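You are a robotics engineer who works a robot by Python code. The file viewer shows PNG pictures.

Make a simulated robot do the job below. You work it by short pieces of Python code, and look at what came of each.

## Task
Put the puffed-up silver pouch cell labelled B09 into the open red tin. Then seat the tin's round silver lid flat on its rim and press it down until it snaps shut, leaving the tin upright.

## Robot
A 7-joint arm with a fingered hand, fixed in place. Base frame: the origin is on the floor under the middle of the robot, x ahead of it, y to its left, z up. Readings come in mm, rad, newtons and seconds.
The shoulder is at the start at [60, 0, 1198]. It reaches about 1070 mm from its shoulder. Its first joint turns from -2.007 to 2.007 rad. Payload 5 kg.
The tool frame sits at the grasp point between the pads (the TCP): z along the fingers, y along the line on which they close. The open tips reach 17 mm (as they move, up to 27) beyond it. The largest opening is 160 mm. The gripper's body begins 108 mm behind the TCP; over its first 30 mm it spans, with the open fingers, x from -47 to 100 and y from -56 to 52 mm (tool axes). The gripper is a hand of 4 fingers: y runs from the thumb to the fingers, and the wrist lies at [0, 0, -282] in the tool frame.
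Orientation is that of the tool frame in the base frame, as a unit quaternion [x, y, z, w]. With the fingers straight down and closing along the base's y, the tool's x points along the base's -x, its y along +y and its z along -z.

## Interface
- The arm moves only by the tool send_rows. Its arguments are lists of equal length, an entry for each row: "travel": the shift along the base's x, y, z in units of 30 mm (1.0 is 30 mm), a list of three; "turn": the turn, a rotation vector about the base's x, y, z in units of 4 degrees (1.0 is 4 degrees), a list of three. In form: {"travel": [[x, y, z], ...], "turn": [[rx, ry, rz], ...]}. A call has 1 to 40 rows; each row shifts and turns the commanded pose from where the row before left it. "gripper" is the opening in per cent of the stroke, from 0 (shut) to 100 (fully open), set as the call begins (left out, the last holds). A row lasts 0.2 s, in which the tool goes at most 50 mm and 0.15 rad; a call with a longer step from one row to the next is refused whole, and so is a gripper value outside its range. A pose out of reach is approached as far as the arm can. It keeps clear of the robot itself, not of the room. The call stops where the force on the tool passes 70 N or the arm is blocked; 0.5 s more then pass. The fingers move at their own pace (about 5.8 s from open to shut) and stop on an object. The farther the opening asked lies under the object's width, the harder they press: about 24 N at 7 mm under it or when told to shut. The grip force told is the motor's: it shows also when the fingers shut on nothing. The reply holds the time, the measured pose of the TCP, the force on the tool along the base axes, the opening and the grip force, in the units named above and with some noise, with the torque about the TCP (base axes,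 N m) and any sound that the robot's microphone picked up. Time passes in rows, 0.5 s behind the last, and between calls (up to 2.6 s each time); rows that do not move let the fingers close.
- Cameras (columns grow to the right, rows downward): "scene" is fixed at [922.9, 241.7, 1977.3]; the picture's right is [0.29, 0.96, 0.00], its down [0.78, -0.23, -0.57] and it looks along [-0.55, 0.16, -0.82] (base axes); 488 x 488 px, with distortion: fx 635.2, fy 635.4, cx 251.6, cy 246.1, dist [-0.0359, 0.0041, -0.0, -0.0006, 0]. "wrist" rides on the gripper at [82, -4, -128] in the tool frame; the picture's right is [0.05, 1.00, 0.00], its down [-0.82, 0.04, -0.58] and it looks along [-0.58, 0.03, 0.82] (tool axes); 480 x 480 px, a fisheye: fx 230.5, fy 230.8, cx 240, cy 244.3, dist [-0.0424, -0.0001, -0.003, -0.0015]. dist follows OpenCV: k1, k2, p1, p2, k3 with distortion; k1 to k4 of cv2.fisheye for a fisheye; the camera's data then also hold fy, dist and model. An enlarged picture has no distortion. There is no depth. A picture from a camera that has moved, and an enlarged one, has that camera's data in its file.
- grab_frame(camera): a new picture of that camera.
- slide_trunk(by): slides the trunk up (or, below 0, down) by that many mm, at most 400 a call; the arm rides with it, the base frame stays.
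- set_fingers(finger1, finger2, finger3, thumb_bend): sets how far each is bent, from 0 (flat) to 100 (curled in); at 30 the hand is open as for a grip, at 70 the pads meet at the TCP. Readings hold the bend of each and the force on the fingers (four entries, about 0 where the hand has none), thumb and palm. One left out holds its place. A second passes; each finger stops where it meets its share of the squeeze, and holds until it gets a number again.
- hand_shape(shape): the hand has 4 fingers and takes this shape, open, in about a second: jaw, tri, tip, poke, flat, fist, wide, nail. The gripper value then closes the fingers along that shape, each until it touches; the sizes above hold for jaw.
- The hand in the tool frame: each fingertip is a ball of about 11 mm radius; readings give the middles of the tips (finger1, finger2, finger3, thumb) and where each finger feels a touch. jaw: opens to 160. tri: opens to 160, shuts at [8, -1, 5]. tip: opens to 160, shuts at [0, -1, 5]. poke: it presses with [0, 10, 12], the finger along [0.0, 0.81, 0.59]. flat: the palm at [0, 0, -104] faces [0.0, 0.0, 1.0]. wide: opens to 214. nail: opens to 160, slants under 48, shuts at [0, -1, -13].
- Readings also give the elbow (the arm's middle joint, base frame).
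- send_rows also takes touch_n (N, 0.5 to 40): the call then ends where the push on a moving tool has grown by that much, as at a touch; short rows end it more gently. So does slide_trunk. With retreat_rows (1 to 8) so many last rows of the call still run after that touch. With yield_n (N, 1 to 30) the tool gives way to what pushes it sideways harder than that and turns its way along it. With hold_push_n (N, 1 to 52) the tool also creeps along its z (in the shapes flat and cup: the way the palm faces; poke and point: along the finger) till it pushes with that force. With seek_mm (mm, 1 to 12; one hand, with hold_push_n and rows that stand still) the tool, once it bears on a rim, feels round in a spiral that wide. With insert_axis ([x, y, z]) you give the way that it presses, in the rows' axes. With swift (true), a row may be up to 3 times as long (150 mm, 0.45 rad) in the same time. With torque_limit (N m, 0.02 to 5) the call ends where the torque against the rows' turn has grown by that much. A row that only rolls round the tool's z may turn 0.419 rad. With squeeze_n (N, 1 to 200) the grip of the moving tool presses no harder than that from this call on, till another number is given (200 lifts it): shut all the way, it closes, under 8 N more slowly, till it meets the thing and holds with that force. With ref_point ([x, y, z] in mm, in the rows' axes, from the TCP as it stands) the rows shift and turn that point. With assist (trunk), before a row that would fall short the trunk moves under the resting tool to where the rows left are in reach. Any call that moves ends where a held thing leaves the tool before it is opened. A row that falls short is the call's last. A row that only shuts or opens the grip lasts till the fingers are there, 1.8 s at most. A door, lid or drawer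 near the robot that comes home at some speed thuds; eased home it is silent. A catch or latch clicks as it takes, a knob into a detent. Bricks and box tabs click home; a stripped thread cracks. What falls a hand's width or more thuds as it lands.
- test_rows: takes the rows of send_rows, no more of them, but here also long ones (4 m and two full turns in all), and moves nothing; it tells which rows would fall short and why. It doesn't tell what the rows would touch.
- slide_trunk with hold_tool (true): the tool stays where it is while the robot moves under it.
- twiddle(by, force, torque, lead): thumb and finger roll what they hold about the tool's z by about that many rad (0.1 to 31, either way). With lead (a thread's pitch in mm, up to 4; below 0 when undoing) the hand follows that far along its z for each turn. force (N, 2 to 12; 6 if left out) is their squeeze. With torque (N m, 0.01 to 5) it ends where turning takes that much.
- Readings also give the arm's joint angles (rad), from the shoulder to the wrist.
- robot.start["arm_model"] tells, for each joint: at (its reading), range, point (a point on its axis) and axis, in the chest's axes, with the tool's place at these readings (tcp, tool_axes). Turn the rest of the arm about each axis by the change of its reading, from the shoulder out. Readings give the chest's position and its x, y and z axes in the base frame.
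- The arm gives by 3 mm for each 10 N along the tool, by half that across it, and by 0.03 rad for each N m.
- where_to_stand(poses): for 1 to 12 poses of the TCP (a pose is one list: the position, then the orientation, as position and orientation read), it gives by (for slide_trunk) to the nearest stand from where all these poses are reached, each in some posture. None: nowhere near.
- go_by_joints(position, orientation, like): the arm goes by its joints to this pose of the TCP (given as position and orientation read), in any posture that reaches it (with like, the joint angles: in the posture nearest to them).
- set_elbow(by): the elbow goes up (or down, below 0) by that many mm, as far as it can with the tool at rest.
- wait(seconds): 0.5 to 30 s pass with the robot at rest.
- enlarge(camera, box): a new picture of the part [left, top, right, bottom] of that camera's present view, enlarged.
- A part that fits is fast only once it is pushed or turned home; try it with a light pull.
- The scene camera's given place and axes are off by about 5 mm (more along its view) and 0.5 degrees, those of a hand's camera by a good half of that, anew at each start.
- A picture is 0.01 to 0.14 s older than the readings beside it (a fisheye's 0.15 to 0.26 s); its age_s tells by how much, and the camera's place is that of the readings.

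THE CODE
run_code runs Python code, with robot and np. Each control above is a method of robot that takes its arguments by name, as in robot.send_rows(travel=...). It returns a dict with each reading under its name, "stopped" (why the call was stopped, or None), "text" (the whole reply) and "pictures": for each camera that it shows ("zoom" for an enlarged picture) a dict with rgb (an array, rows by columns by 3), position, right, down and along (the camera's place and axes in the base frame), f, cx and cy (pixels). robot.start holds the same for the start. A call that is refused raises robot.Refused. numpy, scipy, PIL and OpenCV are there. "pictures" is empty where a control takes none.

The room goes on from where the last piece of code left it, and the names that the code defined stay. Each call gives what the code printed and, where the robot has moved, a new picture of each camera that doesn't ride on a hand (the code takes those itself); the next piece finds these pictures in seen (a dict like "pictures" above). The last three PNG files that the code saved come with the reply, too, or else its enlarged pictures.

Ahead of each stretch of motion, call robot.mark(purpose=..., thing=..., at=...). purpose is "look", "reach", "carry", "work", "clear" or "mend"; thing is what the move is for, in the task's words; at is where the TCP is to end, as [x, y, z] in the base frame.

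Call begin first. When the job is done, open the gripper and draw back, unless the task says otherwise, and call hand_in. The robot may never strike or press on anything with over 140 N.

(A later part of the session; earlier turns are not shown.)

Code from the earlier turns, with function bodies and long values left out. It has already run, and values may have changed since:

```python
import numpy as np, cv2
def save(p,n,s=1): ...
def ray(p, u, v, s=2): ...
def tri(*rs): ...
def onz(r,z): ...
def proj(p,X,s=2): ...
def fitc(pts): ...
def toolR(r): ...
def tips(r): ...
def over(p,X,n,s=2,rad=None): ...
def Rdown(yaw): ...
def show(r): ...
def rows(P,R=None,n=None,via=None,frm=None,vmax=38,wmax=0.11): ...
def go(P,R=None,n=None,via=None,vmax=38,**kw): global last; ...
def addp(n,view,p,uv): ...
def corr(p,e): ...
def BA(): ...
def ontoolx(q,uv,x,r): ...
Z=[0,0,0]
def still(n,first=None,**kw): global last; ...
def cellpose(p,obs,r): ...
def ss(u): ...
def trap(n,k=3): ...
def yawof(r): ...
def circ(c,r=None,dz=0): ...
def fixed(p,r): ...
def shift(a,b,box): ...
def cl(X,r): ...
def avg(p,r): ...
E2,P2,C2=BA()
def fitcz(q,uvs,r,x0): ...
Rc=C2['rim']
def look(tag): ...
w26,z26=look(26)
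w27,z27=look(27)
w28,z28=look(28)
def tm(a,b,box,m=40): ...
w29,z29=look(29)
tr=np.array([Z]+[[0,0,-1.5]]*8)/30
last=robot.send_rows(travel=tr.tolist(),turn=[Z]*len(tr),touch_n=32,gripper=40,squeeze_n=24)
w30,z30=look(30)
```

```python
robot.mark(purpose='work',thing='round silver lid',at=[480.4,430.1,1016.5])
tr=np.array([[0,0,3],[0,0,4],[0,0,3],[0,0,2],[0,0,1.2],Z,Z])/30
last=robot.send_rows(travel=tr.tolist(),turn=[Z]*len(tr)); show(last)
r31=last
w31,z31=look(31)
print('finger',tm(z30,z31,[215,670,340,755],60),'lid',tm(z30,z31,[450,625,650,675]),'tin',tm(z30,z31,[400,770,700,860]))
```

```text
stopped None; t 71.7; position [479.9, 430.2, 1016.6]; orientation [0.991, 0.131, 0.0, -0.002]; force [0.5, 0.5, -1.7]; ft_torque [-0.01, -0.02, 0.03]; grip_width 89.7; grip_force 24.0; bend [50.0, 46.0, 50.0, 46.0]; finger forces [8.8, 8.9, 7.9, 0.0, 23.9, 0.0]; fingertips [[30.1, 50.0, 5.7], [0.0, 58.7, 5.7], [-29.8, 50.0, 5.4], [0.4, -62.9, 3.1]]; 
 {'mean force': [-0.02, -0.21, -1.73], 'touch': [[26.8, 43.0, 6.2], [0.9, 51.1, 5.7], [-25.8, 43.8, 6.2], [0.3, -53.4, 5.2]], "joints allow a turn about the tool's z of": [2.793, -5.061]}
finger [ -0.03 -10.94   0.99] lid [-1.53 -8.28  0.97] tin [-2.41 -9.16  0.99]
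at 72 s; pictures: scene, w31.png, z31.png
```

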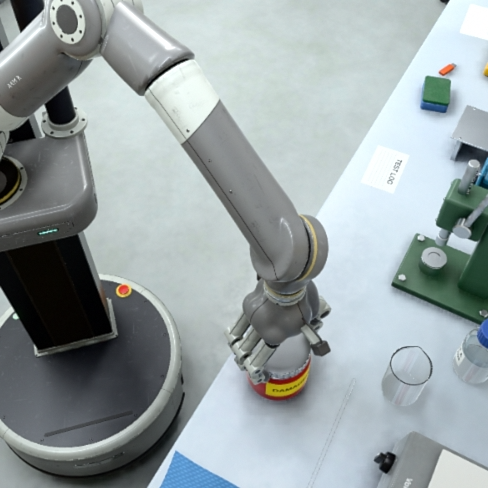

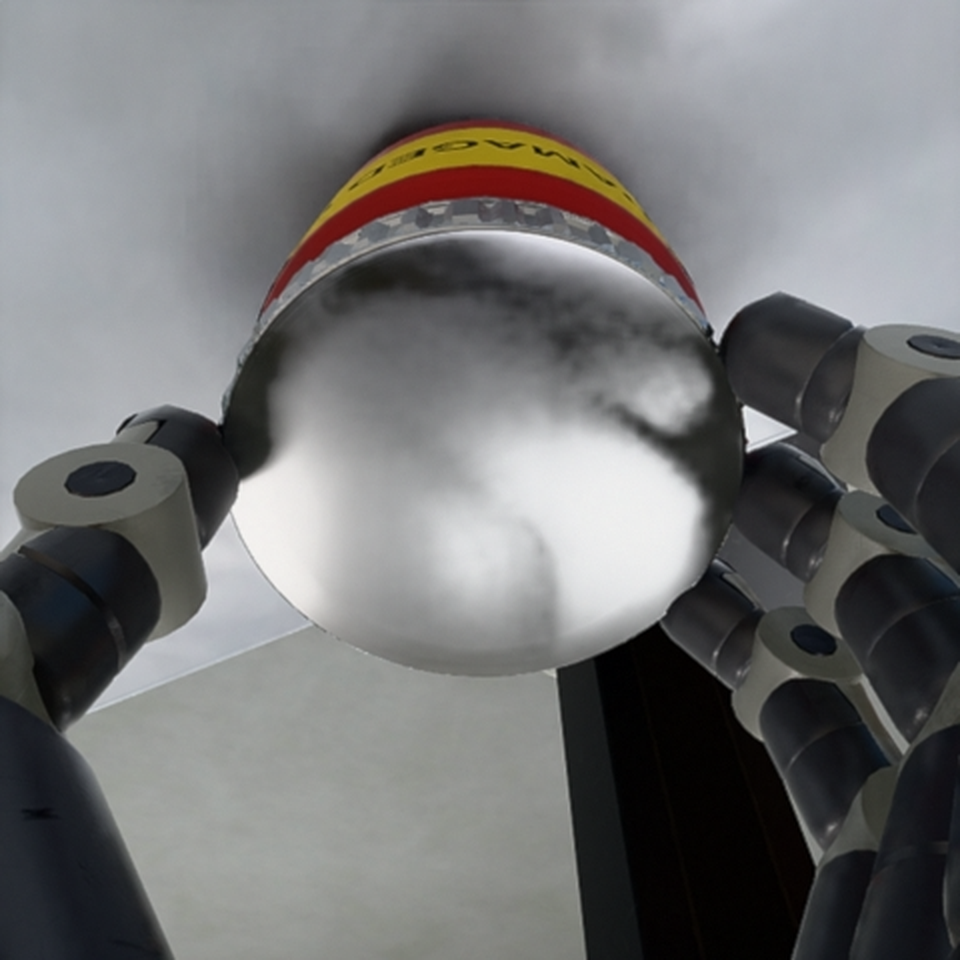

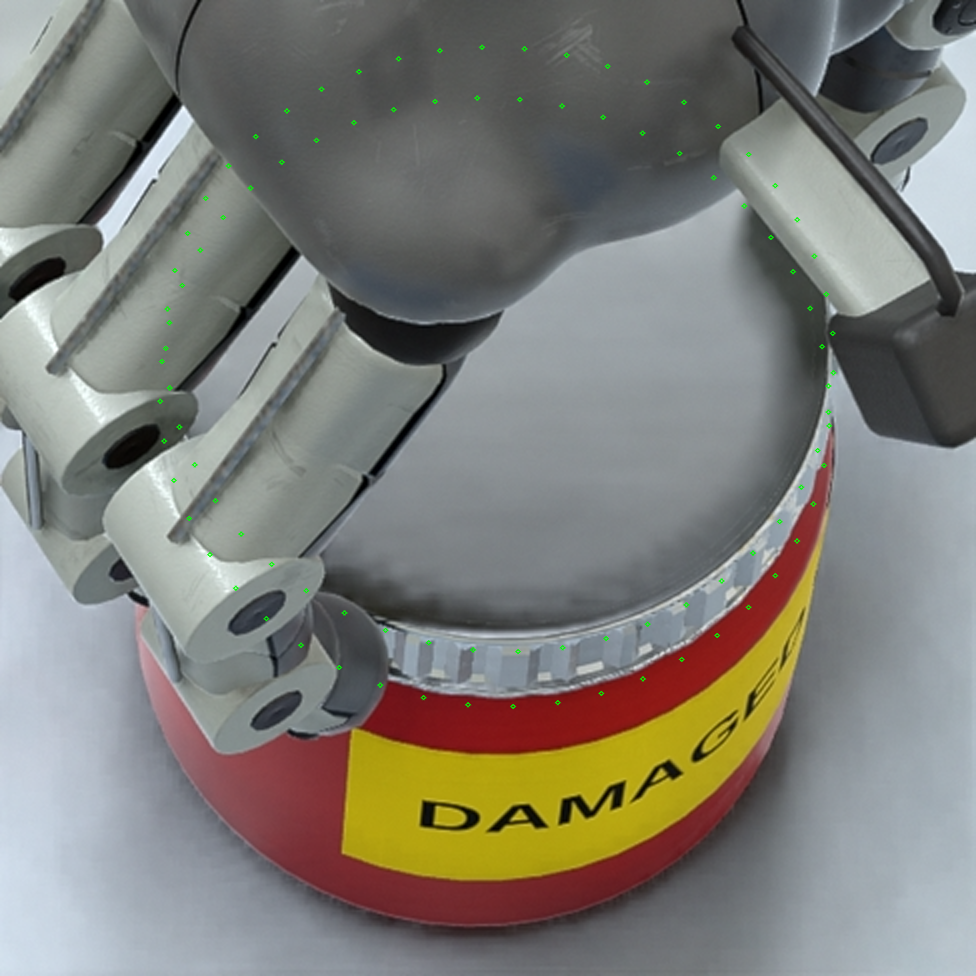

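```python
robot.mark(purpose='carry',thing='red tin',at=[480.4,430.1,1013.5])
last=robot.send_rows(travel=[[0,0,-1.5/30],[0,0,-1.1/30],[0,0,-.7/30]],turn=[Z]*3); show(last)
assert last['force'][2]>-1.0
T=np.array([400,440,1190.])
robot.mark(purpose='clear',thing='red tin',at=T.tolist())
still(1,gripper=75)
assert max(last['finger forces'])<0.6 and last['grip_width']>112
p0=np.array(last['position'])
go(T,None,n=9,via=[p0+[0,0,80],p0+[0,0,130]],gripper=100)
zf=robot.enlarge(camera='scene',box=[234,315,324,405])['pictures']['zoom']
over(corr(zf,E2['S']),circ([*Rc[:2],1011,51.65]),'zf.png')
wf=robot.grab_frame(camera='wrist')['pictures']['wrist']; save(wf,'wf.png',2)
sf=robot.grab_frame(camera='scene')['pictures']['scene']; save(np.hstack([robot.start['pictures']['scene']['rgb'],sf['rgb']]),'sf.png',1.5)
```

```text
stopped None; t 72.4; position [481.5, 432.2, 1014.3]; orientation [0.991, 0.131, 0.0, -0.002]; force [0.4, -0.7, 1.9]; ft_torque [-0.03, -0.05, -0.01]; grip_width 89.7; grip_force 23.5; bend [50.0, 46.0, 50.0, 46.0]; finger forces [8.8, 9.0, 8.2, 0.0, 23.9, 0.0]; fingertips [[30.1, 50.0, 5.7], [0.0, 58.7, 5.7], [-29.4, 50.5, 6.4], [0.4, -62.9, 3.1]]; 
 {'touch': [[26.0, 43.6, 6.7], [1.1, 51.0, 6.1], [-26.1, 44.2, 5.4], [0.3, -52.9, 4.0]], "joints allow a turn about the tool's z of": [2.793, -5.061]}
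stopped None; t 73.8; position [479.6, 431.6, 1013.6]; orientation [0.991, 0.131, 0.0, -0.002]; force [1.2, 0.0, -0.9]; ft_torque [-0.02, 0.01, -0.01]; grip_width 119.7; grip_force 0.0; bend [40.0, 40.0, 40.0, 41.0]; finger forces [0.0, 0.0, 0.0, 0.0, 0.1, 0.1]; fingertips [[30.2, 70.8, 5.4], [-0.2, 70.6, 6.9], [-29.8, 69.6, 7.4], [0.7, -73.1, 4.2]]; 
 {'mean force': [-0.21, -0.25, 0.92], "joints allow a turn about the tool's z of": [2.793, -5.061]}
stopped None; t 76.1; position [401.0, 438.9, 1188.8]; orientation [0.991, 0.131, 0.001, -0.002]; force [1.4, 0.1, 0.8]; ft_torque [0.02, 0.03, -0.01]; grip_width 159.6; grip_force 0.1; bend [30.0, 30.0, 30.0, 30.0]; finger forces [0.1, 0.0, 0.1, 0.0, 0.0, 0.0]; fingertips [[29.9, 90.8, 6.3], [0.3, 91.0, 7.1], [-29.9, 90.6, 7.1], [-0.4, -92.1, 4.3]]; 
 {"joints allow a turn about the tool's z of": [2.793, -4.887]}
at 76 s; pictures: scene, zf.png, wf.png, sf.png
```

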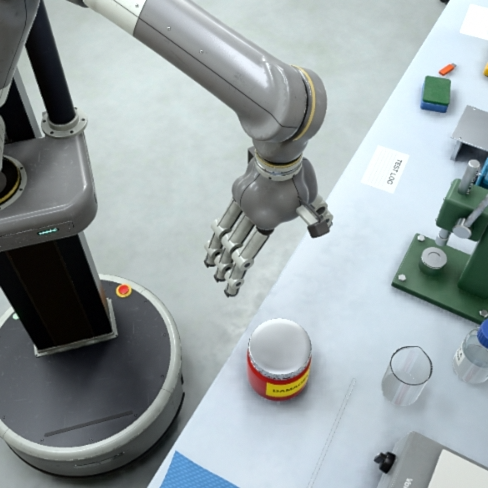

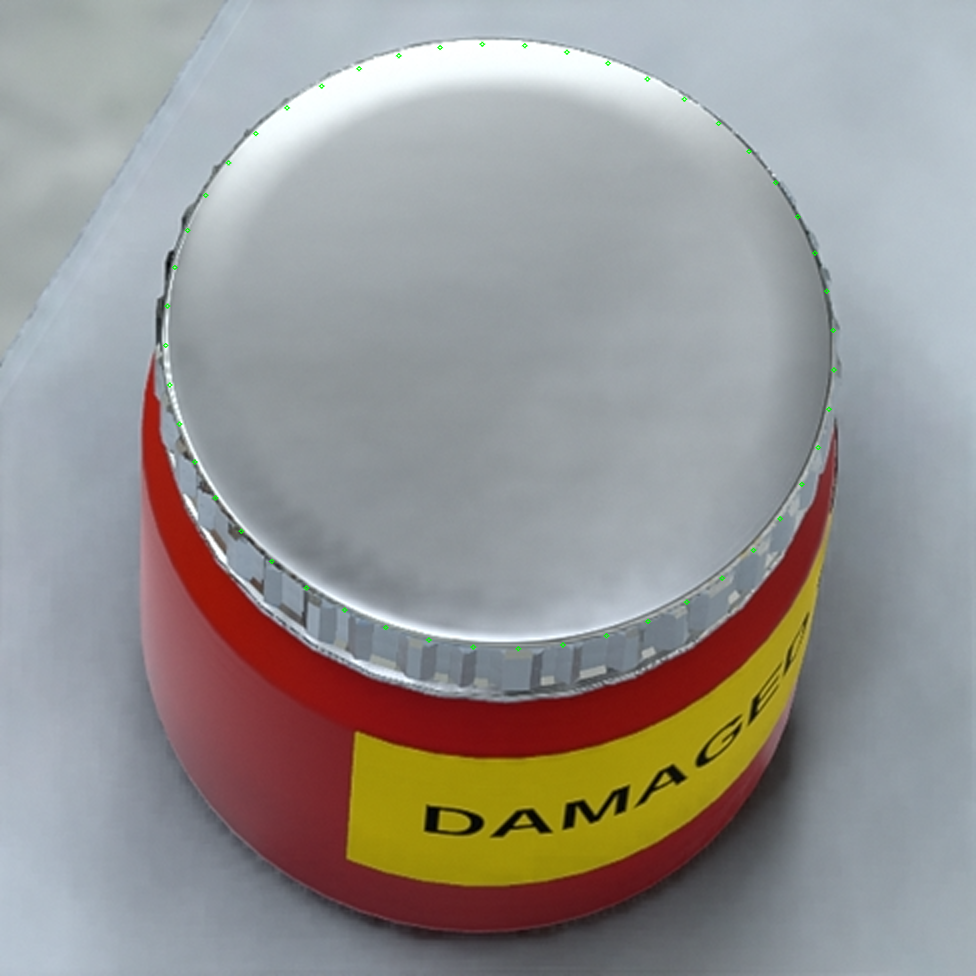

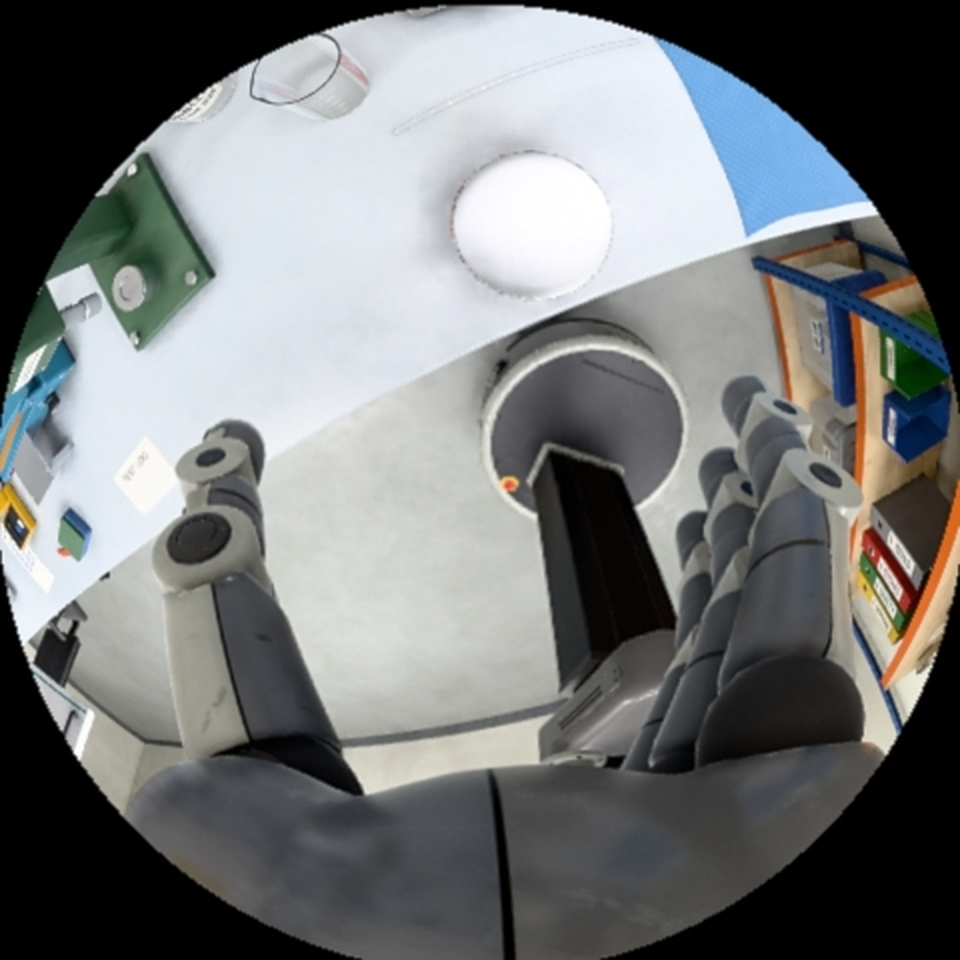

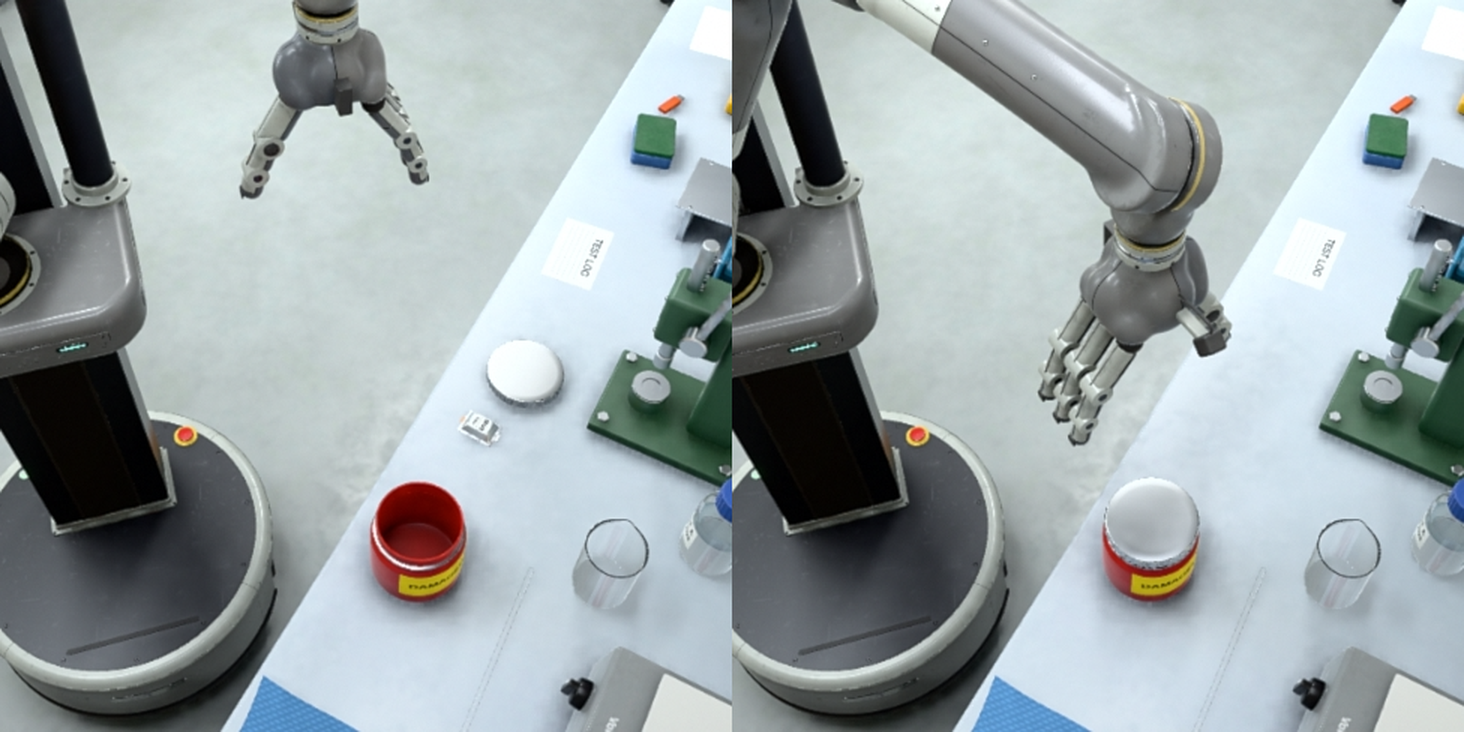

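Request:
hand_in()

```text
Handed in.
```

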